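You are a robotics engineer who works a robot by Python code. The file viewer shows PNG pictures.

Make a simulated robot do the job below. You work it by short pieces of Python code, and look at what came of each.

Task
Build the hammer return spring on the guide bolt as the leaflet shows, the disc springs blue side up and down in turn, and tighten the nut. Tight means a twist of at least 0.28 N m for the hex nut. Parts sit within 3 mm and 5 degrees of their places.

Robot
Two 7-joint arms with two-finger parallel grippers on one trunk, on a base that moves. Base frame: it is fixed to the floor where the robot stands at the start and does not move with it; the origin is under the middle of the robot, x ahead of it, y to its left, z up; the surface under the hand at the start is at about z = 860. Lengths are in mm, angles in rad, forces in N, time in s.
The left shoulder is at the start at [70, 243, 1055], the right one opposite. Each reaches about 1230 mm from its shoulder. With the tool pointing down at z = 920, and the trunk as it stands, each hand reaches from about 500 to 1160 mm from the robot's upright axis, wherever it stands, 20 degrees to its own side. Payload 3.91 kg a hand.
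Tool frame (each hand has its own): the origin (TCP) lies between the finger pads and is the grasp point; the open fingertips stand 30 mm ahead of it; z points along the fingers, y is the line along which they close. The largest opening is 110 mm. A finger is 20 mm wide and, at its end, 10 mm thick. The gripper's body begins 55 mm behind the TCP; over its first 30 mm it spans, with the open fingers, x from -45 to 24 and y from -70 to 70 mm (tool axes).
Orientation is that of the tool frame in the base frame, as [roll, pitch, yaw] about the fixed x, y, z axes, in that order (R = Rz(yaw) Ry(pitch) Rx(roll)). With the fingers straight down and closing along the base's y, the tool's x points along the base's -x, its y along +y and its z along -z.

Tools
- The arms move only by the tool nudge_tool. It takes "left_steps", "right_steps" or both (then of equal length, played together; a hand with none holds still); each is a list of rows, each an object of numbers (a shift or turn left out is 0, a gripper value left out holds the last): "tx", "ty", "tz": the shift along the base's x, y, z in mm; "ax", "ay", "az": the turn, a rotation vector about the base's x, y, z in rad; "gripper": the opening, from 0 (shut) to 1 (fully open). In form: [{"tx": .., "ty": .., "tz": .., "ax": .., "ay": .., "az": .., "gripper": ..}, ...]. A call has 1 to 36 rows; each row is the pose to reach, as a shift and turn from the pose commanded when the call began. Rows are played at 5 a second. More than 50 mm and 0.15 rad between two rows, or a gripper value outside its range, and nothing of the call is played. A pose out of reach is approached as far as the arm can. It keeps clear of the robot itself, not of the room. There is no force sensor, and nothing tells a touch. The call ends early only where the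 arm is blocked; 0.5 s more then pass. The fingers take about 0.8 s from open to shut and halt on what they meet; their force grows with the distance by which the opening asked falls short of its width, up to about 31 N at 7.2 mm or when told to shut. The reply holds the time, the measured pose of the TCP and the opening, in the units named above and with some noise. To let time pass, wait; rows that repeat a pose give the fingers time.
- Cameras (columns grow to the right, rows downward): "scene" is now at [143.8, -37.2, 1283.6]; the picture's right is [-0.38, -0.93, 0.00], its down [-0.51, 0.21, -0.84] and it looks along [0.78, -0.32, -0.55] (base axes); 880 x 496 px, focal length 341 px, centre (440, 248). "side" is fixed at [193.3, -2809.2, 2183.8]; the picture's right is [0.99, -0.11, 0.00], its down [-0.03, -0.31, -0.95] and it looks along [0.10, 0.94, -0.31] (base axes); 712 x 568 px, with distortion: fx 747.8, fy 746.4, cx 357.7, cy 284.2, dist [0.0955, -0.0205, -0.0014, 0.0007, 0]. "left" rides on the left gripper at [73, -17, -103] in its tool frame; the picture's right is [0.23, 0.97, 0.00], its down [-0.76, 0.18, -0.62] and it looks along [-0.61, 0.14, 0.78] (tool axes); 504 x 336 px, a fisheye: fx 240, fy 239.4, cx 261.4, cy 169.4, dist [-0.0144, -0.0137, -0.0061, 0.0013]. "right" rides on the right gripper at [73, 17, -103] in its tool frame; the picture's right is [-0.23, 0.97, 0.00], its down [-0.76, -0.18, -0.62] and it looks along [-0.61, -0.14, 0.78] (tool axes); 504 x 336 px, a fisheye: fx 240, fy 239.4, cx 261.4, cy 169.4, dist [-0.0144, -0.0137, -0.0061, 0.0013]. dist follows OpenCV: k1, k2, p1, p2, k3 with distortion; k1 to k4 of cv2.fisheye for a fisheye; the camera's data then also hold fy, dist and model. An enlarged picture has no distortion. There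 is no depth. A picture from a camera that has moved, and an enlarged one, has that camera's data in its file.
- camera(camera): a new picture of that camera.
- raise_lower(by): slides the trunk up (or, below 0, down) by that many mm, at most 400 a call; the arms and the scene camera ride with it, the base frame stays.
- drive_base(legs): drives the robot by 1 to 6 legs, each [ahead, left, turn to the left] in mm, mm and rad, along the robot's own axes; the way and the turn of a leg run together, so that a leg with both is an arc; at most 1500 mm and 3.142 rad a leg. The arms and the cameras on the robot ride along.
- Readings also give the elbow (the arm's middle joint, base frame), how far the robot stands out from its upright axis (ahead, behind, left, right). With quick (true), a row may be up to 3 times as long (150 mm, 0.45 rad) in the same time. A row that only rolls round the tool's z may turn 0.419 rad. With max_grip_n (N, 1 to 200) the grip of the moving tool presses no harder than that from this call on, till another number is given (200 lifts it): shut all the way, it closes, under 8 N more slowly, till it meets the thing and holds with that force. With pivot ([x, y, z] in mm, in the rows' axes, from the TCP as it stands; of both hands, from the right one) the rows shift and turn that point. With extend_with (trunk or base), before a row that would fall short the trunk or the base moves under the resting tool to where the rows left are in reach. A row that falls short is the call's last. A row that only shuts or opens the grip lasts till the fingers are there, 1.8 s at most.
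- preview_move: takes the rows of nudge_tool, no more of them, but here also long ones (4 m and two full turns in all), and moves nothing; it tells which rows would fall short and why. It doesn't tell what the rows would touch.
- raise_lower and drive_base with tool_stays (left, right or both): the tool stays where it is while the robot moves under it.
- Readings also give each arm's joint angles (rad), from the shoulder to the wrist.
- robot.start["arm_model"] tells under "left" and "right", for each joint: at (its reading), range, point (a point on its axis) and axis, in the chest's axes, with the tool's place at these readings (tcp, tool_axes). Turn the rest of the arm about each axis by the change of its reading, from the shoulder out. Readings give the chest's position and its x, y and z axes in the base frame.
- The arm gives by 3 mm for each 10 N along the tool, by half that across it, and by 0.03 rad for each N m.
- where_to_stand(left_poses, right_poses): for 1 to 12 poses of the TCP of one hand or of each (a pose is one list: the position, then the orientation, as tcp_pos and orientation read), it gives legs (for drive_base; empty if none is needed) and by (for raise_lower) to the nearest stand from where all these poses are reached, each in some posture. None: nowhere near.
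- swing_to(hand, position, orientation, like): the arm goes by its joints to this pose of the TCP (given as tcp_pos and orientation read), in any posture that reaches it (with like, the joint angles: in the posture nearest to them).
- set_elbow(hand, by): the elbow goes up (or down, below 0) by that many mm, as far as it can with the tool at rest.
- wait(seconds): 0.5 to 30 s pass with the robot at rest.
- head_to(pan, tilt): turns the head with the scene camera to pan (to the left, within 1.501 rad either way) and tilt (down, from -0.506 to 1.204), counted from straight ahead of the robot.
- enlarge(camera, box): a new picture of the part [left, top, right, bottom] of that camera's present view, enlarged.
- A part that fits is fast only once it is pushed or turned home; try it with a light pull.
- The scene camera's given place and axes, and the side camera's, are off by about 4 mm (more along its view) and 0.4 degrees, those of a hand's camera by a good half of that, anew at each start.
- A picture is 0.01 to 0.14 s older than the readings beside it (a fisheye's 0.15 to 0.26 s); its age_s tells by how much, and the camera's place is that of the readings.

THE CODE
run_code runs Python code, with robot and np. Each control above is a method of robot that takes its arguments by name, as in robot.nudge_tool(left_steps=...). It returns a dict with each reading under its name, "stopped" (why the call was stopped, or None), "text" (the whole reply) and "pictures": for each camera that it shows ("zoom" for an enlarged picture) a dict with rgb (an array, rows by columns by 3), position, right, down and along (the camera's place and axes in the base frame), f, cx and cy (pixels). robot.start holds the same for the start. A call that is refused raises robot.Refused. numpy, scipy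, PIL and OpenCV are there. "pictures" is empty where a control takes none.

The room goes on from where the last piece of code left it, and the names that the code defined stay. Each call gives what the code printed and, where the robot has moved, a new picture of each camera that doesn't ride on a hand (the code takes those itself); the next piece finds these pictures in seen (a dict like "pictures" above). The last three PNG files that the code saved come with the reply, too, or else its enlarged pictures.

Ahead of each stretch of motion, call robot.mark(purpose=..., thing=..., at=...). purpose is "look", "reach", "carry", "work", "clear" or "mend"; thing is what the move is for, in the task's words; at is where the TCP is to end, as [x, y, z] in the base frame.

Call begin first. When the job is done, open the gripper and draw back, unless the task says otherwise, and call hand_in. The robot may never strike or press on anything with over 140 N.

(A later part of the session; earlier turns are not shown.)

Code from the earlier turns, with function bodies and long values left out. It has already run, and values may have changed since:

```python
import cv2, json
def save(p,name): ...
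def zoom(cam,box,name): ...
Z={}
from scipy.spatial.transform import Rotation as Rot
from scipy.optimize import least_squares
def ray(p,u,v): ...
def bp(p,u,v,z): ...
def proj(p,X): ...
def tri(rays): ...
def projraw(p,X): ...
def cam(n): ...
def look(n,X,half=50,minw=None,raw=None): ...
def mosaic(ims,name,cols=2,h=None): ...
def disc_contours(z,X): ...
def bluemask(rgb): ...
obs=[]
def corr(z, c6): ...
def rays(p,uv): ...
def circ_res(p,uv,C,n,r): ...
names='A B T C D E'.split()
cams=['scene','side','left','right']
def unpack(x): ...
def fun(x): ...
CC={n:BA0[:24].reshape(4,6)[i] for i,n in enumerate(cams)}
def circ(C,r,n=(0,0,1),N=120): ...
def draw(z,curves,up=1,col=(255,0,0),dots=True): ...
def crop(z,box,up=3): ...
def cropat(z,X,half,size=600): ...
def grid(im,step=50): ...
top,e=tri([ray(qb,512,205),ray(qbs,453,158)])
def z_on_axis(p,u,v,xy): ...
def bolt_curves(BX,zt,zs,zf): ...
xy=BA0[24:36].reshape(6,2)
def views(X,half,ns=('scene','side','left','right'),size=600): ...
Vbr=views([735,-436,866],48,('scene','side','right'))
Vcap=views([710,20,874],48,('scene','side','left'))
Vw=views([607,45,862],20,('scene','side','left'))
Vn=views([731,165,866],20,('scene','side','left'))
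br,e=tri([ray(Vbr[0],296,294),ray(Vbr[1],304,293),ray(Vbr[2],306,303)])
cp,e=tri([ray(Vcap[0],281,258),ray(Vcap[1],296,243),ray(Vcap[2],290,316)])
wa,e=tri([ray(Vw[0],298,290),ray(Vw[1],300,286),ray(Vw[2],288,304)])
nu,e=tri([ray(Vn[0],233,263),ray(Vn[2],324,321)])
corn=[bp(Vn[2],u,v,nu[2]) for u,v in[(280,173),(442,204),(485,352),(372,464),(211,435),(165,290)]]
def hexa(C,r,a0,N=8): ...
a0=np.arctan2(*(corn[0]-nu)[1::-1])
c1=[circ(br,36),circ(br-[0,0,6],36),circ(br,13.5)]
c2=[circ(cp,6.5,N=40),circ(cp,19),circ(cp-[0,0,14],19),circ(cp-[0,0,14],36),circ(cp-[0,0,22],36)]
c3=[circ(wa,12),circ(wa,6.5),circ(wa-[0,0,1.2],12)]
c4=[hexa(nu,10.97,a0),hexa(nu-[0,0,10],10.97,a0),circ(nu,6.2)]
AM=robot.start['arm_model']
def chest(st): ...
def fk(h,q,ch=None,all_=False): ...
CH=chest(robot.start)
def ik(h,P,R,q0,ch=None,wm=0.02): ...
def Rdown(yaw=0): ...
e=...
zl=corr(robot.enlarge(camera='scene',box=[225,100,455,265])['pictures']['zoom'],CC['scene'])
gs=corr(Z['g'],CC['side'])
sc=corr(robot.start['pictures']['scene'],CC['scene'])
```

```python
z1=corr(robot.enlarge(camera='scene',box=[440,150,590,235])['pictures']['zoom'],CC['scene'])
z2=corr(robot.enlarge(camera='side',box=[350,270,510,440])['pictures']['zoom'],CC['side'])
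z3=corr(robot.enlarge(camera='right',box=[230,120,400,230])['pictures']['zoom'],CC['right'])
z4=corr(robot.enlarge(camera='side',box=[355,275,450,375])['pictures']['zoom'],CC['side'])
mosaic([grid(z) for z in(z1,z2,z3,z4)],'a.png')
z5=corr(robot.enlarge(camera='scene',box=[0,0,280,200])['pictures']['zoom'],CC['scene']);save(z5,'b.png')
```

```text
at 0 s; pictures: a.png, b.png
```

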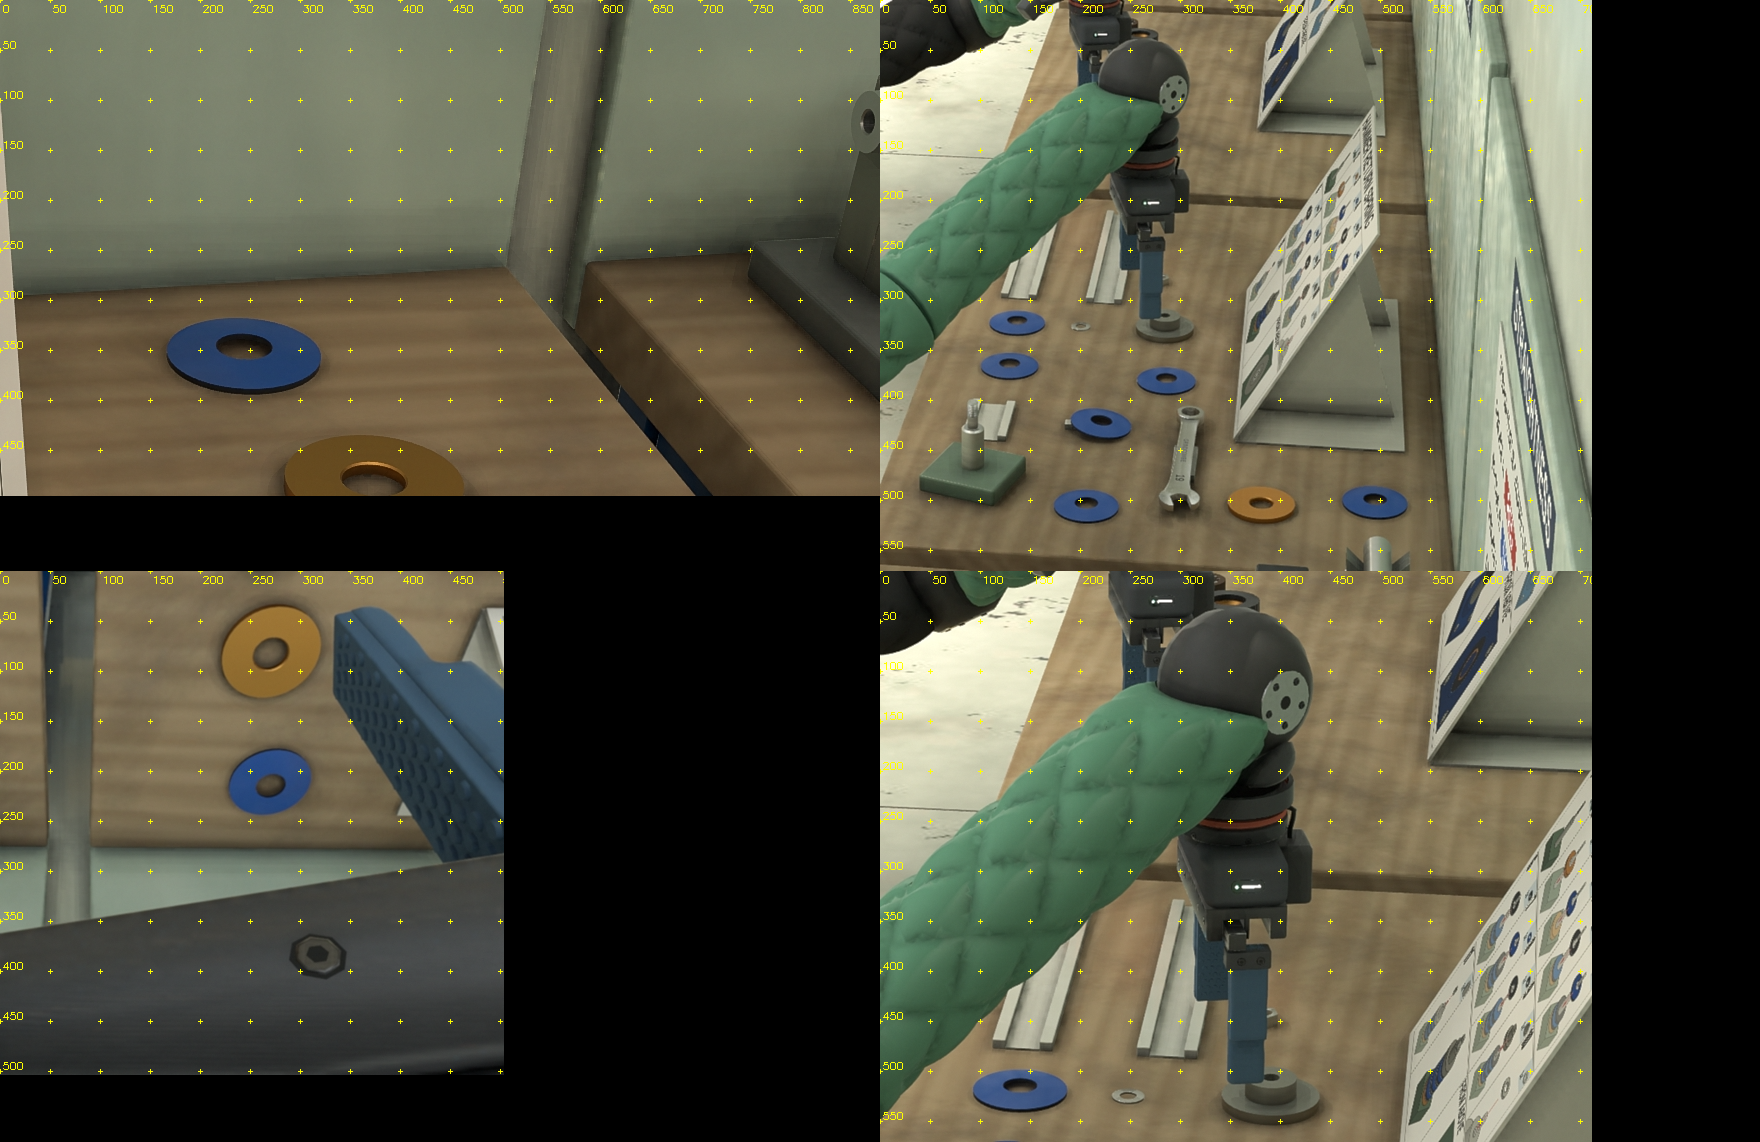

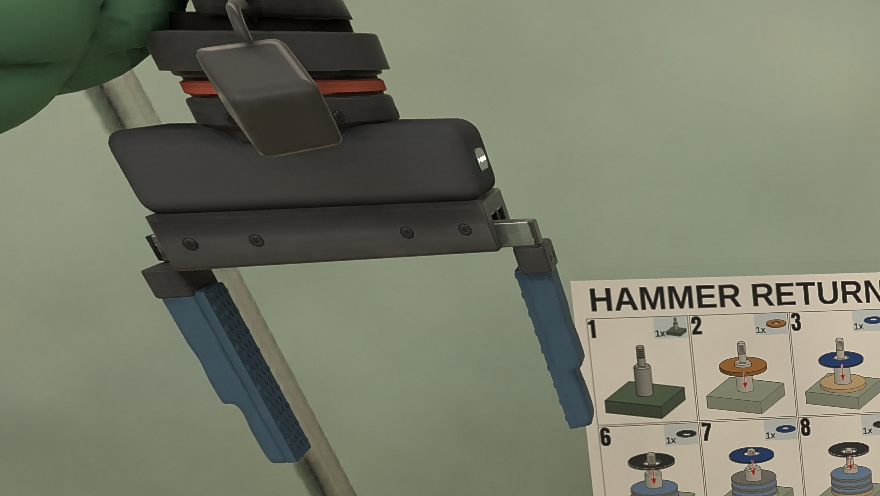

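```python
w1,w2=bp(z1,20,294,861),bp(z1,505,267,861);dv=(w1-w2)/np.linalg.norm(w1-w2);print(w1,w2,np.degrees(np.arctan2(dv[0],dv[1])),'dist A',np.cross(dv,np.r_[xy[0],861]-w2))
Rx=lambda a:Rot.from_euler('x',a).as_matrix();Rz=lambda a:Rot.from_euler('z',a).as_matrix();Ry=lambda a:Rot.from_euler('y',a).as_matrix()
d2=np.pi/2
for back,dz in((110,0),(130,0)):
    ch=(CH[0]+[-back,0,dz],CH[1]); print('back',back)
    q={h:np.array(AM[h]['at']) for h in AM}
    for h,P,R in(('right',[735,-435,891],Rdown(-.8)),('right',[432,-343,1010],Rdown(-d2)),('right',[432,-343,915],Rdown(-d2)),('right',[859,-441,891],Rdown(-.4)),('right',[548,-415,891],Rdown(-d2)),('right',[591,-232,895],Rdown(0)),
        ('right',[480,-230,1060],Rx(d2)@Rdown(-d2)),('right',[480,-160,1060],Rx(d2)@Rdown(-d2)),
        ('left',[505,-60,891],Rdown()),('left',[490,-90,1000],Rx(-.8)@Rdown()),('left',[480,-100,1060],Rx(-d2)@Rdown()),('left',[686,-122,891],Rdown()),('right',[730,166,891],Rdown()),('right',[607,45,891],Rdown(-d2))):
        q[h],e=ik(h,np.array(P),R,q[h],ch); print(h,P,q[h].round(2),round(e,1),fk(h,q[h],ch,True)[2][3].round())
def pose6(P,R): return list(map(float,P))+list(map(float,Rot.from_matrix(R).as_euler('xyz')))
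r=robot.where_to_stand(right_poses=[pose6([432,-343,915],Rdown(-d2)),pose6([859,-441,891],Rdown(-.4))],left_poses=[pose6([505,-60,891],Rdown())]);print(r['text'])
```

```text
[ 959.0844 -372.0124  861.    ] [ 898.5819 -608.1033  861.    ] 14.373752299399614 dist A [ 0.     -0.     79.5745]
back 110
right [735, -435, 891] [ 1.72  0.97 -1.74  1.54 -1.48  1.53 -1.78] 0.0 [ 293. -668. 1099.]
right [432, -343, 1010] [ 1.96  1.26 -1.67  2.28 -1.31  1.7  -0.55] 0.0 [ 145. -747. 1127.]
right [432, -343, 915] [ 1.74  1.29 -1.64  2.32 -1.47  1.61 -0.54] 0.0 [ 144. -752. 1083.]
right [859, -441, 891] [ 1.68  0.75 -1.73  1.12 -1.46  1.53 -2.38] 0.0 [ 379. -584. 1096.]
right [548, -415, 891] [ 1.69  1.24 -1.66  2.03 -1.53  1.58 -0.78] 0.0 [ 169. -742. 1077.]
right [591, -232, 895] [ 1.76  0.91 -1.75  1.99 -1.48  1.5  -2.08] 0.0 [ 315. -648. 1117.]
right [480, -230, 1060] [ 0.97  1.29 -0.88  2.18 -0.25  0.77 -1.32] 0.0 [ 118. -755.  975.]
right [480, -160, 1060] [ 0.9   1.13 -0.77  2.22 -0.51  0.67 -1.08] 0.0 [ 175. -721.  918.]
left [505, -60, 891] [ 1.81  0.42 -1.78  2.   -1.42  1.39 -1.6 ] 0.0 [ 456.  431. 1167.]
left [490, -90, 1000] [ 1.5   0.63 -1.33  2.13 -1.45  0.97 -1.65] 0.0 [ 419.  531. 1031.]
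left [480, -100, 1060] [ 1.01  0.59 -0.93  2.19 -1.44  0.53 -1.88] 0.0 [368. 519. 828.]
left [686, -122, 891] [ 1.75  0.24 -1.77  1.5  -1.38  1.43 -1.91] 0.0 [ 487.  333. 1143.]
right [730, 166, 891] [ 1.73  0.13 -1.75  1.31 -1.38  1.45 -1.99] 0.0 [ 496. -274. 1132.]
right [607, 45, 891] [ 1.79  0.41 -1.79  1.79 -1.4   1.4  -0.23] 0.0 [ 459. -427. 1160.]
back 130
right [735, -435, 891] [ 1.72  0.94 -1.75  1.48 -1.48  1.52 -1.81] 0.0 [ 287. -657. 1101.]
right [432, -343, 1010] [ 1.96  1.24 -1.69  2.24 -1.31  1.69 -0.56] 0.0 [ 137. -742. 1132.]
right [432, -343, 915] [ 1.75  1.26 -1.65  2.28 -1.48  1.6  -0.56] 0.0 [ 137. -747. 1087.]
right [859, -441, 891] [ 1.67  0.71 -1.72  1.04 -1.46  1.54 -2.42] 0.0 [ 374. -565. 1094.]
right [548, -415, 891] [ 1.7   1.21 -1.67  1.98 -1.52  1.57 -0.8 ] 0.0 [ 164. -736. 1080.]
right [591, -232, 895] [ 1.76  0.89 -1.75  1.94 -1.47  1.5  -2.11] 0.0 [ 303. -640. 1118.]
right [480, -230, 1060] [ 0.98  1.26 -0.88  2.13 -0.28  0.78 -1.3 ] 0.0 [ 114. -748.  967.]
right [480, -160, 1060] [ 0.92  1.1  -0.78  2.17 -0.52  0.69 -1.08] 0.0 [ 168. -713.  913.]
left [505, -60, 891] [ 1.8   0.42 -1.78  1.96 -1.41  1.39 -1.63] 0.0 [ 437.  429. 1165.]
left [490, -90, 1000] [ 1.49  0.62 -1.32  2.09 -1.43  0.98 -1.7 ] 0.0 [ 401.  528. 1029.]
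left [480, -100, 1060] [ 0.98  0.56 -0.88  2.15 -1.42  0.58 -1.93] 0.0 [348. 504. 811.]
left [686, -122, 891] [ 1.74  0.22 -1.76  1.44 -1.38  1.44 -1.95] 0.0 [ 469.  326. 1139.]
right [730, 166, 891] [ 1.72  0.11 -1.75  1.24 -1.38  1.46 -2.03] 0.0 [ 477. -264. 1127.]
right [607, 45, 891] [ 1.79  0.4  -1.79  1.74 -1.4   1.4  -0.27] 0.0 [ 442. -421. 1158.]
legs: []
by: -100.0
at 0 s; pictures: scene, side
```

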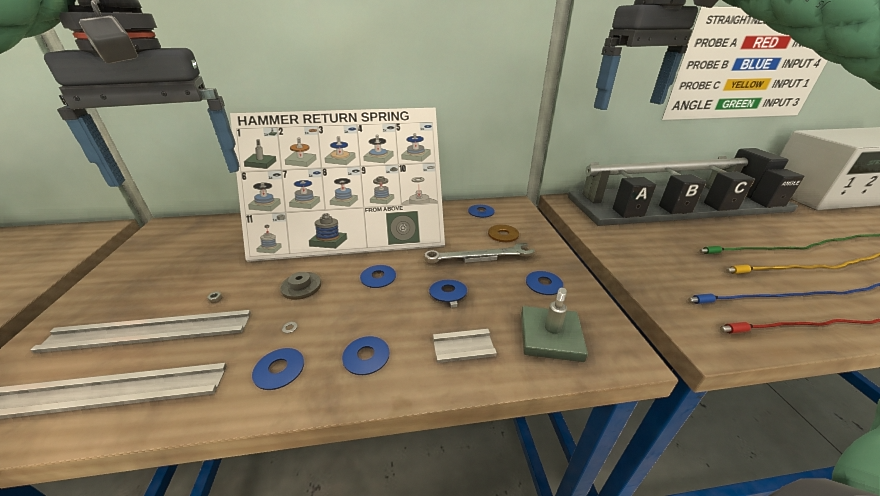

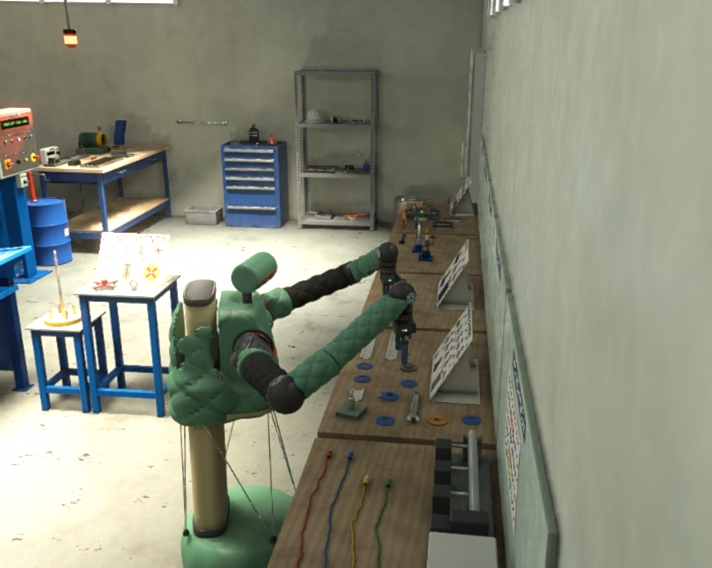

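```python
from scipy.spatial.transform import Slerp
ST={'last':robot.start}
def rd(h,st=None):
    st=st or ST['last']; return np.array(st[h+'_tcp_pos'],float),Rot.from_euler('xyz',st[h+'_orientation']).as_matrix()
CMD={};GR={'left':1.0,'right':1.0}
def sm(x): x=np.clip(x,0,1); return x*x*(3-2*x)
def polyline(pts,rad=60,n=400):
    pts=[np.array(p,float) for p in pts]; out=[pts[0]]
    for i in range(1,len(pts)-1):
        a,b,c=pts[i-1],pts[i],pts[i+1]; la,lc=np.linalg.norm(b-a),np.linalg.norm(c-b)
        ri=rad[i-1] if hasattr(rad,'__len__') else rad
        ra=min(ri,la*(0.85 if i==1 else .5)); rc=min(ri,lc*(0.85 if i==len(pts)-2 else .5))
        p0=b+(a-b)/max(la,1e-9)*ra;p2=b+(c-b)/max(lc,1e-9)*rc
        for t in np.linspace(0,1,25): out.append((1-t)**2*p0+2*t*(1-t)*b+t*t*p2)
    out.append(pts[-1]); out=np.array(out)
    s=np.r_[0,np.cumsum(np.linalg.norm(np.diff(out,axis=0),axis=1)+1e-9)]
    u=np.linspace(0,s[-1],n); return np.stack([np.interp(u,s,out[:,k]) for k in range(3)],1)
def seg(h,pts,R1=None,g=None,rwin=(0,1),gwin=(0,1),rad=60,start=None,Rfun=None,n=400):
    P0,R0,g0=start if start else (*CMD[h],GR[h])
    P=polyline([P0]+list(pts),rad,n); s=np.linspace(0,1,n)
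    x=np.clip((s-rwin[0])/(rwin[1]-rwin[0]),0,1); w=0.5*x+0.5*sm(x)
    if Rfun: Rs=np.array([Rfun(a) for a in w])
    else:
        rv=Rot.from_matrix((R0 if R1 is None else R1)@R0.T).as_rotvec()
        Rs=Rot.from_rotvec(np.outer(w,rv)).as_matrix()@R0
    G=g0+((g0 if g is None else g)-g0)*np.clip((s-gwin[0])/(gwin[1]-gwin[0]),0,1)
    return P,Rs,G
def cost(S,v=44,w=0.135):
    P,Rs,G=S; dp=np.linalg.norm(np.diff(P,axis=0),axis=1)
    dr=Rot.from_matrix(Rs[1:]@Rs[:-1].transpose(0,2,1)).magnitude()
    return np.r_[0,np.cumsum(np.maximum(np.maximum(dp/v,dr/w),np.abs(np.diff(G))/0.25)+1e-9)]
def sample(S,N=None,v=44,w=0.135,ein=2,eout=3):
    c=cost(S,v,w)
    def prof(N):
        k=np.arange(N); return np.minimum(1,np.minimum((k+1)/(ein+1),(N-k)/(eout+1)))
    if N is None:
        N=1
        while prof(N).sum()<c[-1]: N+=1
    p=np.cumsum(prof(N)); p=p/p[-1]*c[-1]; idx=np.interp(p,c,np.arange(len(c)))
    out=[]
    for x in idx:
        i=min(int(x),len(c)-2);f=x-i
        R=Rot.from_rotvec(f*Rot.from_matrix(S[1][i+1]@S[1][i].T).as_rotvec()).as_matrix()@S[1][i]
        out.append((S[0][i]*(1-f)+S[0][i+1]*f,R,float(S[2][i]*(1-f)+S[2][i+1]*f)))
    return out
def torows(h,L):
    P0,R0=CMD[h]; rows=[]; g=GR[h]
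    for P,R,gg in L:
        d=P-P0;a=Rot.from_matrix(R@R0.T).as_rotvec()
        row=dict(tx=float(d[0]),ty=float(d[1]),tz=float(d[2]),ax=float(a[0]),ay=float(a[1]),az=float(a[2]))
        if abs(gg-g)>1e-6: row['gripper']=float(np.clip(gg,0,1)); g=gg
        rows.append(row)
    return rows
LOG=[]
def show(r,hs=('left','right')):
    for h in hs:
        P,R=rd(h,r); e=Rot.from_matrix(R@CMD[h][1].T).as_rotvec()
        print(h,'pos',P,'err',(P-CMD[h][0]).round(1),'rot err',(e*1000).round(1),'gap',r[h+'_finger_gap'],'q',np.round(r[h+'_joint angles'],2),'elb',r[h+'_elbow'])
    print('t',r['time'],'stopped',r['stopped'],'chest',r['chest position'])
def play(left=None,right=None,preview=False,**kw):
    Ls={h:L for h,L in(('left',left),('right',right)) if L}
    N=max(len(L) for L in Ls.values())
    for h in Ls: Ls[h]=list(Ls[h])+[Ls[h][-1]]*(N-len(Ls[h]))
    args={h+'_steps':torows(h,L) for h,L in Ls.items()}
    if preview:
        r=robot.preview_move(**args); print('preview',N,r['text']); return r
    r=robot.nudge_tool(**args,**kw); ST['last']=r
    for h,L in Ls.items(): CMD[h]=(L[-1][0].copy(),L[-1][1].copy()); GR[h]=L[-1][2]
    LOG.append((r['time'],{h:CMD[h] for h in CMD},{k:v for k,v in r.items() if k not in('pictures',)}))
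    print('rows',N); show(r,list(Ls)); 
    if r['stopped']: print(r['text'])
    return r
def mark(p,t,at): robot.mark(purpose=p,thing=t,at=[float(round(a,1)) for a in at])
OBS0=dict(obs=obs,st=robot.start)
mark('reach','base washer for the guide bolt',[472,-543,1197])
r=robot.drive_base(legs=[[-110,0,0]]); ST['last']=r; print(r['text']); print(r['pictures'].keys())
```

```text
time: 1.6
left_tcp_pos: [517.1, 107.0, 1154.9]
left_orientation: [3.14, 0.001, 3.14]
left_finger_gap: 110.3
left_joint angles: [1.693, 0.656, -1.114, 1.97, -1.258, 2.011, -1.737]
left_elbow: [402.6, 545.2, 1123.9]
right_tcp_pos: [466.4, -542.9, 1198.6]
right_orientation: [3.14, 0.001, 3.14]
right_finger_gap: 109.8
right_joint angles: [2.381, 1.34, -1.82, 1.881, -1.22, 2.019, -2.545]
right_elbow: [73.5, -760.9, 1164.5]
trunk travel left (down, up): [-500.0, 440.0]
robot x, y, heading: [-114.5, -2.5, -0.001]
stands out: [681.0, 270.0, 635.0, 848.0]
chest position: [-105.8, -2.6, 1055.1]
chest axes: [[1.0, -0.0003, -0.0062], [0.0004, 1.0, 0.0026], [0.0062, -0.0026, 1.0]]
head pan, tilt: [-0.386, 0.571]
dict_keys([])
at 2 s; pictures: scene, side
```

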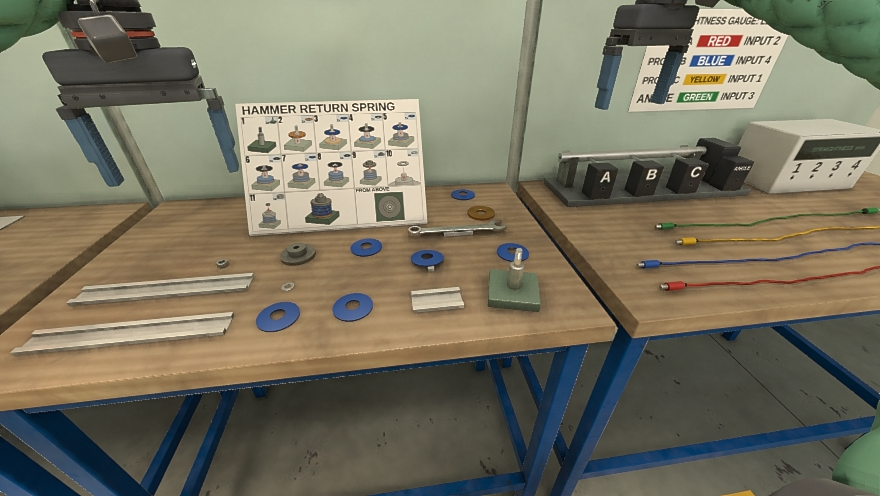

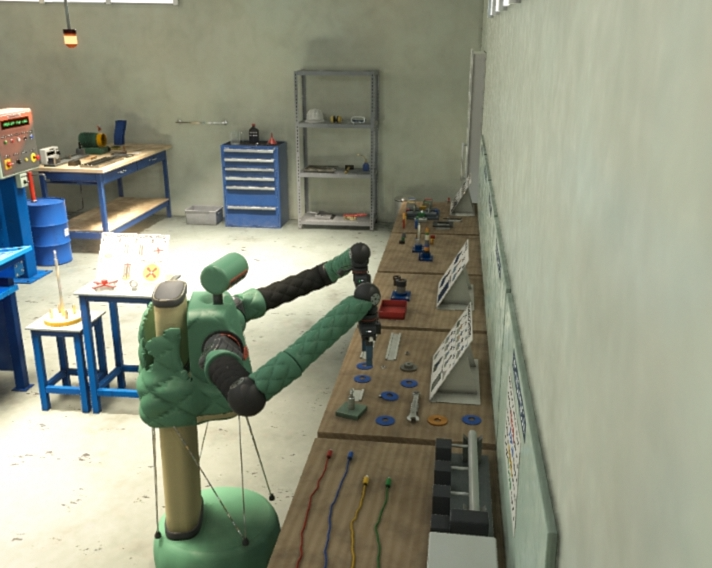

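```python
from scipy.ndimage import map_coordinates
def camR(z):
    M=np.stack([z['right'],z['down'],z['along']],1); U,_,Vt=np.linalg.svd(M); return U@Vt
def corl(z,c6,nu=None):
    Rc=camR(z); q=dict(z); R=Rc@Rot.from_rotvec(c6[3:]).as_matrix(); p=np.array(z['position'])+Rc@c6[:3]
    if nu is not None: R=Rot.from_rotvec(nu[3:]).as_matrix()@R; p=p+nu[:3]
    q['position']=p;q['right'],q['down'],q['along']=R.T; return q
CL={}
for n in cams:
    z=[o[2] for o in obs if o[1]==n][0]; Rc=camR(z); CL[n]=np.r_[Rc.T@CC[n][:3],Rc.T@CC[n][3:]]
def chan(rgb,kind):
    f=cv2.GaussianBlur(rgb.astype(np.float32),(0,0),0.8);R,G,B=f[...,0],f[...,1],f[...,2]
    if kind=='blue': return B-0.9*G-0.3*R
    if kind=='bronze': return R-1.6*B
    if kind=='lum': return (R+G+B)/3
    if kind=='dark': return -(R+G+B)/3
    if kind=='gray': return B-0.9*R
def edges(z,C,n,r,kind,sign=1,search=3.0,N=72,minc=8,arc=None,im=None):
    # sign=1: channel is high inside the circle; -1: high outside
    s=chan(z['rgb'],kind) if im is None else im; H,W=s.shape
    pts=circ(C,r,n,N+1)[:-1]; uv=proj(z,pts); t=np.roll(uv,-1,0)-np.roll(uv,1,0); t/=np.linalg.norm(t,axis=1)[:,None]
    nn=np.stack([t[:,1],-t[:,0]],1); nn*=np.sign(((uv-uv.mean(0))*nn).sum(1))[:,None]
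    sc=z['f']/((np.array(C)-z['position'])@z['along']); w=max(search*sc,3); ts=np.arange(-w-2,w+2.01,0.25); out=[]
    for X,p,q in zip(pts,uv,nn):
        if arc is not None and not arc(X-np.array(C)): continue
        P=p+ts[:,None]*q-0.5
        if P.min()<1 or P[:,0].max()>W-2 or P[:,1].max()>H-2: continue
        v=map_coordinates(s,[P[:,1],P[:,0]],order=1); g=-sign*np.gradient(v)*4; g=np.convolve(g,np.ones(5)/5,'same')
        i=np.argmax(g[6:-6])+6
        if g[i]<minc/3: continue
        a=i;b=i
        while a>0 and g[a-1]>0.5*g[i]: a-=1
        while b<len(g)-1 and g[b+1]>0.5*g[i]: b+=1
        if a==0 or b==len(g)-1: continue
        ww=g[a:b+1]-0.5*g[i]; out.append(p+q*(ww@ts[a:b+1])/ww.sum())
    return np.array(out).reshape(-1,2)
W={k:np.r_[xy[i],864.1] for i,k in enumerate(names)}; W['T'][2]=868.3; NT=np.array([.1214,-.0235,1]);NT/=np.linalg.norm(NT)
W['bronze']=br.copy()
UP=np.array([0,0,1.])
def feats(k):
    if k=='bronze': return [('o',W[k],UP,36,'bronze',1)]
    n=NT if k=='T' else UP
    return [('o',W[k],n,35,'blue',1),('i',W[k]+3*n,n,12.73,'blue',-1)]
VIEWS=[];OB=[]
def strip(z): return {k:v for k,v in z.items() if k!='rgb'}
def add_view(n,keys,dbg=None,search=3):
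    raw=cam(n); H,Wd=raw['rgb'].shape[:2]; vid=len(VIEWS); VIEWS.append(n)
    for k in keys:
        uv=projraw(corl(raw,CL[n]),W[k])[0]
        if not(0<uv[0]<Wd and 0<uv[1]<H): continue
        if n in('left','right') and (W[k]-raw['position'])@raw['along']/np.linalg.norm(W[k]-raw['position'])<0.62: continue
        z=look(n,W[k],45,raw=raw); zc=corl(z,CL[n]); im=z['rgb'].copy(); cnt=0
        for f,C,nn,r,kind,sg in feats(k):
            e=edges(zc,C,nn,r,kind,sg,search,minc=14 if n!='right' else 9)
            if len(e)<40: continue
            OB.append((vid,k,f,strip(z),e)); cnt+=1
            for p in e: cv2.circle(im,(int(p[0]),int(p[1])),1,(255,0,0),-1)
        if dbg is not None and cnt: dbg.append(im)
    return vid
# first stand, from the stored pictures
for n in cams:
    vid=len(VIEWS);VIEWS.append(n)
    for k,nn_,z,c in obs:
        if nn_!=n or (n in('left','right') and z['f']<400): continue
        for f,C,nn,r,kind,sg in feats(k):
            e=edges(corl(z,CL[n]),C,nn,r,kind,sg,2.0,minc=9)
            if len(e)>40: OB.append((vid,k,f,strip(z),e))
dbg=[]
for n in cams: add_view(n,names+['bronze'],dbg,search=4)
mosaic(dbg,'a.png',cols=6,h=200)
def BA(verbose=True):
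    global NT
    keys=names+['bronze']; nv=len(VIEWS)
    def un(x): return x[:24].reshape(4,6),x[24:38].reshape(7,2),x[38:48],x[48:].reshape(nv,6)
    def fun(x):
        cc,xy_,g,nu=un(x); zt,Ro,Ri,h,Tz,Ta,Tb,hb,Rb,_=g; r=[]
        for vid,k,f,z,e in OB:
            n=VIEWS[vid];p=corl(z,cc[cams.index(n)],nu[vid]); C=np.r_[xy_[keys.index(k)],zt];nn=UP;R=Ro
            if k=='T': nn=np.array([Ta,Tb,1]);nn=nn/np.linalg.norm(nn);C[2]=Tz
            if k=='bronze': C[2]=zt+hb;R=Rb
            if f=='i': C=C+nn*h;R=Ri
            sig=max(np.linalg.norm(C-p['position'])/z['f'],0.2)*(2.5 if n!='side' else 2)
            r.append(circ_res(p,e[::2],C,nn,R)/sig)
        s=np.array([[3,3,4,.005,.005,.005]]*2+[[1.7,1.7,2.2,.003,.003,.003]]*2); r.append((cc/s).ravel())
        sn=np.array([[.3,.3,.3,.0007,.0007,.0007] if n!='side' else [.02,.02,.02,1e-5,1e-5,1e-5] for n in VIEWS]); r.append((nu/sn).ravel()); r.append([g[9]])
        return np.concatenate(r)
    x0=np.r_[np.array([CL[n] for n in cams]).ravel(),np.array([W[k][:2] for k in keys]).ravel(),W['A'][2],35,12.73,3,W['T'][2],NT[0]/NT[2],NT[1]/NT[2],3,36,0,np.zeros(6*nv)]
    u=np.array([1,1,1,.002,.002,.002])
    s=least_squares(fun,x0,x_scale=np.r_[np.tile(u,4),np.ones(19),.02,.02,1,1,1,np.tile(u*.3,nv)],loss='soft_l1',max_nfev=15)
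    cc,xy_,g,nu=un(s.x)
    for i,n in enumerate(cams): CL[n]=cc[i].copy()
    for i,k in enumerate(keys): W[k]=np.r_[xy_[i],g[0]]
    W['T'][2]=g[4];W['bronze'][2]=g[0]+g[7];NT=np.array([g[5],g[6],1]);NT/=np.linalg.norm(NT)
    ST['nu']=nu
    if verbose:
        sd=np.sqrt(np.diag(np.linalg.inv(s.jac.T@s.jac)))
        print(cc);print({k:W[k].round(2) for k in keys});print(g,'rms',np.sqrt(np.mean(s.fun**2)),'sd',sd[24:26],sd[38]);print(nu*[1,1,1,1e3,1e3,1e3])
import time;t0=time.time();BA();print(time.time()-t0)
```

```text
[[-2.8808  0.7787  1.4829 -0.007  -0.0004 -0.0042]
 [-0.8534 -0.2175 -3.4839 -0.0001 -0.0022  0.0021]
 [ 0.7324 -1.3763 -1.5171  0.003   0.002  -0.0016]
 [-0.2407  1.7858  1.6328  0.0097 -0.0025 -0.0036]]
{'A': array([ 856.4 , -441.71,  863.02]), 'B': array([ 544.95, -415.37,  863.02]), 'T': array([ 588.2 , -231.43,  867.4 ]), 'C': array([ 683.48, -121.59,  863.02]), 'D': array([501.65, -59.94, 863.02]), 'E': array([525.39,  62.66, 863.02]), 'bronze': array([ 732.49, -436.06,  865.27])}
[863.0197  35.2878  12.6879   3.3826 867.3962   0.127   -0.023    2.249   37.3037  -0.    ] rms 0.45578038099547424 sd [2.0601 1.5781] 1.9367139397993036
[[ 0.0131 -0.0093 -0.0473 -0.1733  0.1899  0.1534]
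 [ 0.0004 -0.0001 -0.0001 -0.0001 -0.0001 -0.0003]
 [-0.2067 -0.3031  0.1002 -1.0345  0.315  -0.3953]
 [-0.4878 -0.105   1.2867 -0.1448 -0.2002  0.6784]
 [-0.0031  0.0277  0.0364  0.1576 -0.0922 -0.1097]
 [-0.0004  0.0001  0.0001  0.0001  0.0001  0.0003]
 [ 0.14    0.3374 -0.1022  0.9958 -0.1765  0.6141]
 [ 2.9646  0.0855 -0.968   0.0217  0.4551 -0.5948]]
16.898359298706055
at 2 s; pictures: none, as the robot has not moved
```

View /workdir/runs/start0/a.png

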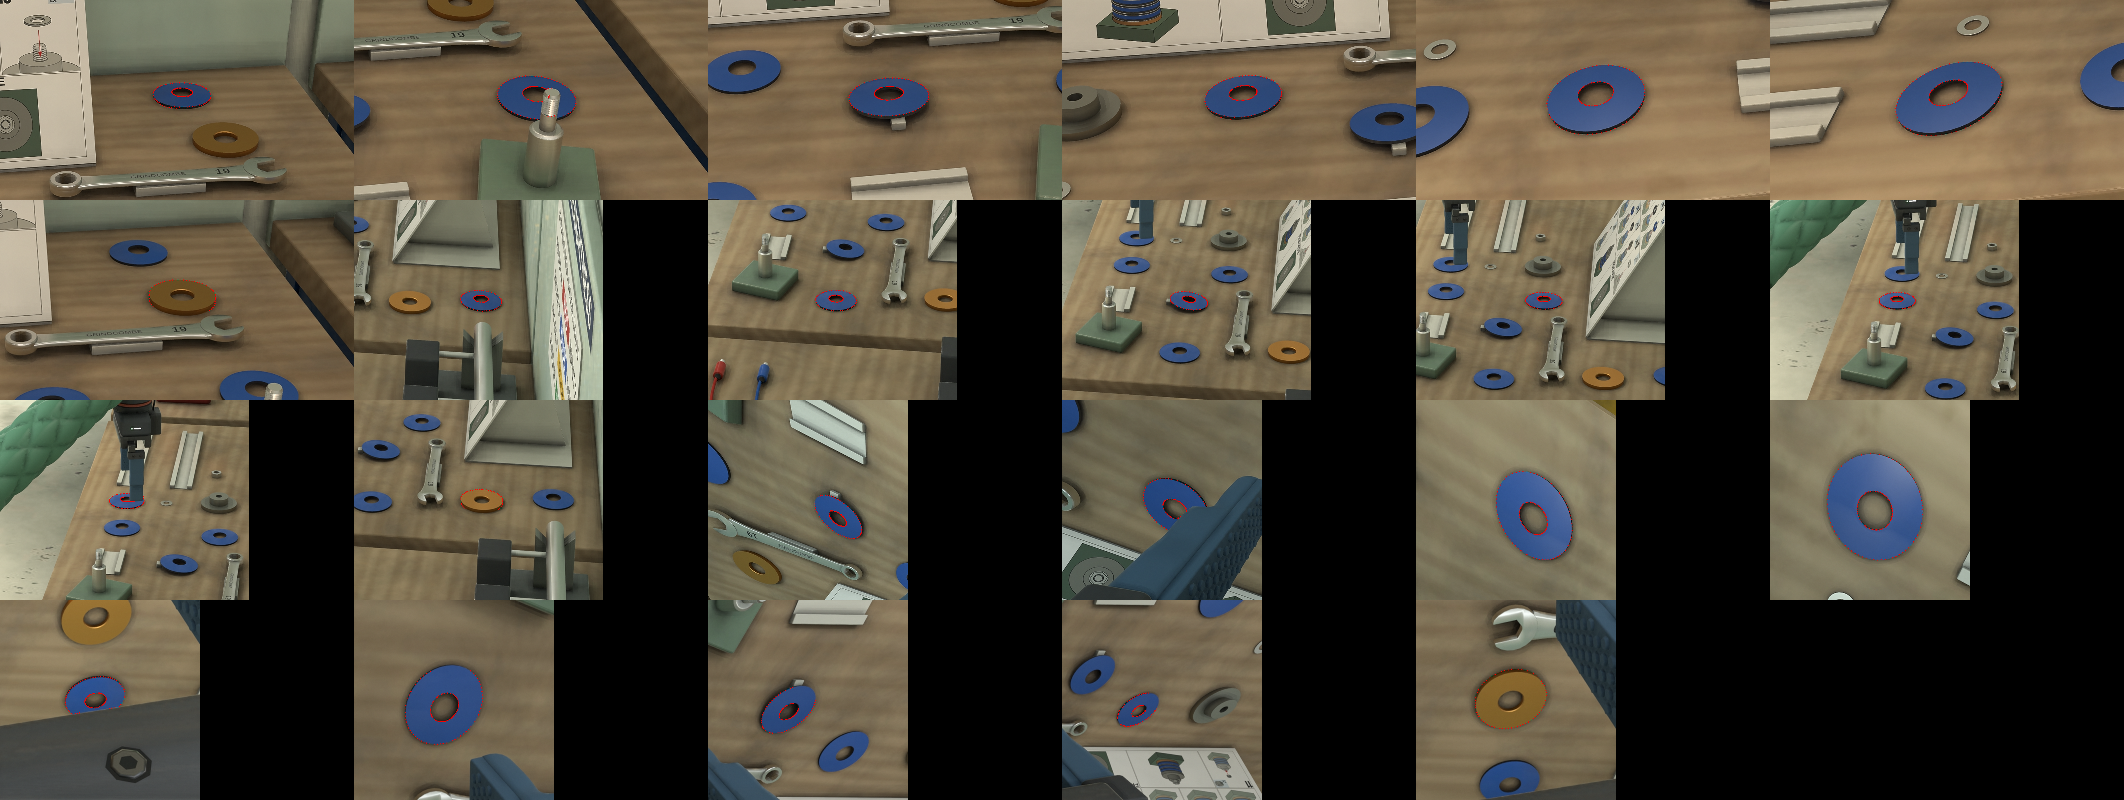

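```python
def chan(rgb,kind):
    f=cv2.GaussianBlur(rgb.astype(np.float32),(0,0),0.8);R,G,B=f[...,0],f[...,1],f[...,2]
    if kind=='blue': return B-0.42*G-0.3*R
    if kind=='bronze': return R-1.6*B
    if kind=='lum': return (R+G+B)/3
    if kind=='dark': return -(R+G+B)/3
    if kind=='gray': return B-0.7*R
def blue_ok(z,e,C,sign):
    # keep points whose blue side is really disc blue
    c=proj(z,C)[0]; d=e-c; d/=np.linalg.norm(d,axis=1)[:,None]
    f=cv2.GaussianBlur(z['rgb'].astype(np.float32),(0,0),1.0); H,Wd=f.shape[:2]
    def col(p): p=np.clip(np.round(p-.5).astype(int),0,[Wd-1,H-1]); return f[p[:,1],p[:,0]]
    a=col(e-sign*4*d); b=col(e+sign*5*d)
    return (a[:,2]>1.4*a[:,1])&(b[:,2]<0.93*b[:,1]+6)
def get_edges(z,zc,k,search):
    out=[]
    for f,C,nn,r,kind,sg in feats(k):
        e=edges(zc,C,nn,r,kind,sg,search,minc=9)
        if len(e): e=e[blue_ok(zc,e,C,sg)]
        if len(e)>=30: out.append((f,e))
    return out
def add_view(n,keys,dbg=None,search=3):
    raw=cam(n); H,Wd=raw['rgb'].shape[:2]; vid=len(VIEWS); VIEWS.append(n)
    for k in keys:
        uv=projraw(corl(raw,CL[n]),W[k])[0]
        if not(0<uv[0]<Wd and 0<uv[1]<H): continue
        if n in('left','right') and (W[k]-raw['position'])@raw['along']/np.linalg.norm(W[k]-raw['position'])<0.62: continue
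        z=look(n,W[k],45,raw=raw); zc=corl(z,CL[n]); im=z['rgb'].copy(); es=get_edges(z,zc,k,search)
        for f,e in es:
            OB.append((vid,k,f,strip(z),e))
            for p in e: cv2.circle(im,(int(p[0]),int(p[1])),2,(255,0,0),-1)
        if dbg is not None and es: dbg.append(im)
    return vid
for n in cams:
    z=[o[2] for o in obs if o[1]==n][0]; Rc=camR(z); CL[n]=np.r_[Rc.T@CC[n][:3],Rc.T@CC[n][3:]]
W={k:np.r_[xy[i],864.1] for i,k in enumerate(names)}; W['T'][2]=868.3; W['bronze']=br.copy()
VIEWS=[];OB=[]
for n in cams:
    vid=len(VIEWS);VIEWS.append(n)
    for k,nn_,z,c in obs:
        if nn_!=n or (n in('left','right') and z['f']<400): continue
        for f,e in get_edges(z,corl(z,CL[n]),k,2.5): OB.append((vid,k,f,strip(z),e))
dbg=[]
for n in cams: add_view(n,names,dbg,search=5)
def BA(verbose=True,extra=None):
    global NT
    keys=names; nv=len(VIEWS)
    def un(x): return x[:24].reshape(4,6),x[24:36].reshape(6,2),x[36:43],x[43:].reshape(nv,6)
    def fun(x):
        cc,xy_,g,nu=un(x); zt,Ro,Ri,h,Tz,Ta,Tb=g; r=[]; cache={}
        for vid,k,f,z,e in OB:
            n=VIEWS[vid]
            if vid not in cache: cache[vid]=corl(z,cc[cams.index(n)],nu[vid])
            p=dict(cache[vid],f=z['f'],cx=z['cx'],cy=z['cy']); C=np.r_[xy_[keys.index(k)],zt];nn=UP;R=Ro
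            if k=='T': nn=np.array([Ta,Tb,1]);nn=nn/np.linalg.norm(nn);C[2]=Tz
            if f=='i': C=C+nn*h;R=Ri
            sig=max(np.linalg.norm(C-p['position'])/z['f'],0.2)*2
            r.append(circ_res(p,e[::2],C,nn,R)/sig)
        s=np.array([[3,3,4,.005,.005,.005]]*2+[[1.7,1.7,2.2,.003,.003,.003]]*2); r.append((cc/s).ravel())
        sn=np.array([[.4,.4,.4,.001,.001,.001] if n!='side' else [.02,.02,.02,1e-5,1e-5,1e-5] for n in VIEWS]); r.append((nu/sn).ravel())
        if ST.get('zt'): r.append([(zt-ST['zt'][0])/ST['zt'][1]])
        return np.concatenate(r)
    x0=np.r_[np.array([CL[n] for n in cams]).ravel(),np.array([W[k][:2] for k in keys]).ravel(),W['A'][2],35,12.73,3,W['T'][2],NT[0]/NT[2],NT[1]/NT[2],np.zeros(6*nv)]
    u=np.array([1,1,1,.002,.002,.002])
    s=least_squares(fun,x0,x_scale=np.r_[np.tile(u,4),np.ones(17),.02,.02,np.tile(u*.3,nv)],loss='soft_l1',max_nfev=12)
    cc,xy_,g,nu=un(s.x)
    for i,n in enumerate(cams): CL[n]=cc[i].copy()
    for i,k in enumerate(keys): W[k]=np.r_[xy_[i],g[0]]
    W['T'][2]=g[4];NT=np.array([g[5],g[6],1]);NT/=np.linalg.norm(NT)
    ST['nu']=nu
    if verbose:
        sd=np.sqrt(np.diag(np.linalg.inv(s.jac.T@s.jac)))
        print(cc);print({k:W[k].round(2) for k in keys});print(g,'rms',np.sqrt(np.mean(s.fun**2)),'sd',sd[24:26],sd[36])
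        for n,a in zip(VIEWS,nu): print(n,(a*[1,1,1,1e3,1e3,1e3]).round(2))
BA()
for n in('left','right','scene'):
    a=cam(n);print(n,a['position'],a['age_s'])
mosaic(dbg,'a.png',cols=6,h=200)
```

```text
[[-1.3874 -0.1102  2.4086 -0.0067 -0.0031 -0.0041]
 [-1.5326 -1.4009 -2.8427 -0.0004 -0.0017  0.0011]
 [ 0.5231 -0.4879 -0.6577  0.0033  0.0013 -0.0025]
 [-0.2252  0.4356  1.1472  0.0042 -0.0008 -0.0018]]
{'A': array([ 857.77, -441.08,  863.92]), 'B': array([ 546.12, -415.15,  863.92]), 'T': array([ 589.41, -231.57,  868.13]), 'C': array([ 684.62, -121.55,  863.92]), 'D': array([502.91, -60.28, 863.92]), 'E': array([526.55,  62.43, 863.92])}
[863.921   35.0124  12.7511   3.0458 868.1324   0.1215  -0.0234] rms 0.37336600740966785 sd [1.7918 1.4573] 1.6902721733451167
scene [-0.03  0.09 -0.    0.    0.12  0.09]
side [ 0. -0. -0. -0. -0. -0.]
left [-0.25 -0.27  0.14 -1.17  0.41 -0.51]
right [-0.65 -0.21  0.5  -0.46 -0.41  1.02]
scene [ 0.05 -0.07 -0.01  0.01  0.05  0.06]
side [-0.  0.  0.  0.  0.  0.]
left [ 0.19  0.31 -0.14  0.92 -0.15  1.01]
right [ 4.13  0.19 -3.69  0.33  0.93 -0.82]
left [ 444.2   91.1 1257. ] 0.178
right [ 393.5 -526.  1301.1] 0.228
scene [  29.6  -37.1 1283.9] 0.029
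at 2 s; pictures: none, as the robot has not moved
```

```python
OB=[o for o in OB if o[0]!=7]
BA(False); print({k:W[k].round(2) for k in names})
off=np.mean([W[k][:2]-xy[i] for i,k in enumerate(names)],0); print(off)
W['bronze']=br+np.r_[off,0]; W['cap']=cp+np.r_[off,0];W['washer']=wa+np.r_[off,0];W['nut']=nu+np.r_[off,0];W['bolt']=top+np.r_[off,0]
CMD['right']=(np.array([468.1,-543.1,1196.8]),Rdown());CMD['left']=(np.array([517.,107.7,1154.6]),Rdown())
YB=np.radians(-60)
tg=np.r_[W['bronze'][:2],936]
L=sample(seg('right',[tg+[0,0,70],tg],Rdown(YB),g=0.82,rwin=(0,.8),gwin=(.2,.7),rad=90))
play(right=L,preview=True)
```

```text
{'A': array([ 858.73, -440.82,  864.22]), 'B': array([ 547.21, -414.87,  864.22]), 'T': array([ 590.54, -231.49,  868.42]), 'C': array([ 685.73, -121.55,  864.22]), 'D': array([504.1 , -60.32, 864.22]), 'E': array([527.73,  62.31, 864.22])}
[-0.7049  0.2475]
preview 13 every row is in reach
at 2 s; pictures: scene, side
```

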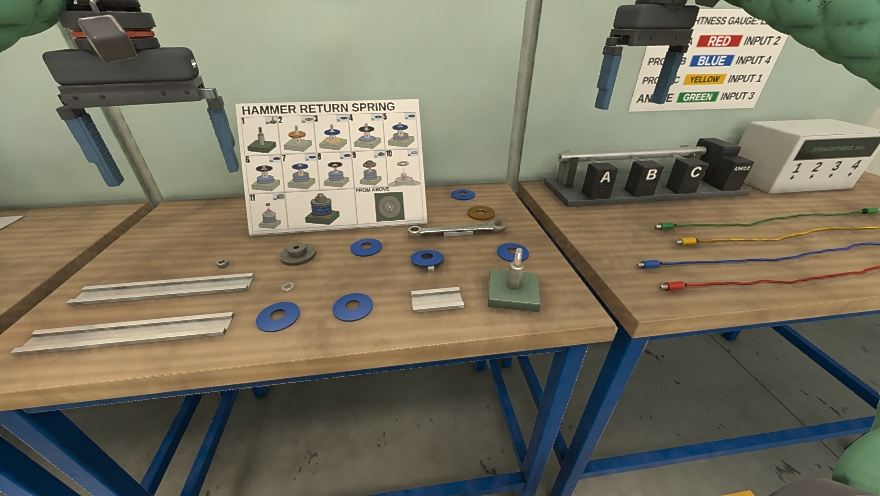

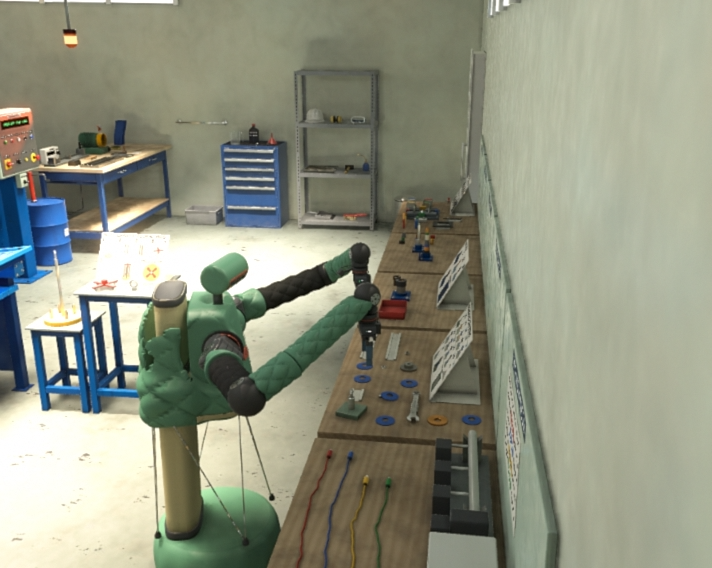

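```python
mark('reach','base washer',np.r_[W['bronze'][:2],892])
r=play(right=L)
print(r['pictures'].keys())
raw=cam('right'); print(raw['position'],raw['age_s'])
def fingers(h,gap=None,P=None,R=None):
    if P is None: P,R=rd(h)
    gap=ST['last'][h+'_finger_gap'] if gap is None else gap; out=[]
    for s in(-1,1):
        y=s*gap/2
        c=np.array([[10,y,0],[10,y,30],[-10,y,30],[-10,y,0]]); c2=np.array([[10,y,30],[10,y+s*10,30],[-10,y+s*10,30],[-10,y,30]])
        for cc in(c,c2): out.append(np.concatenate([np.linspace(cc[i],cc[i+1],12) for i in range(3)])@R.T+P)
    return out
def vw(n,X,half,size=600,m=1.3):
    z=corl(look(n,X,half*m),CL[n]); return cropat(z,X,half,size)
X=W['bronze']+[0,0,20]
cs=[circ(W['bronze'],36),circ(W['bronze'],13.5)]+fingers('right')
V=[vw(n,X,70,700) for n in('scene','side','right')]
mosaic([draw(v,cs) for v in V],'m1.png',cols=3)
```

```text
rows 13
right pos [ 735.5 -434.5  938.6] err [0.7 0.7 2.6] rot err [-0.1 -1.9  3.6] gap 90.3 q [ 1.98  0.95 -2.01  1.56 -1.34  1.47 -1.55] elb [278.2, -659.4, 1179.7]
t 5.4 stopped None chest [-100.9, -0.4, 1057.7]
dict_keys([])
[ 711.7 -362.8 1042.3] 0.228
at 5 s; pictures: scene, side
```

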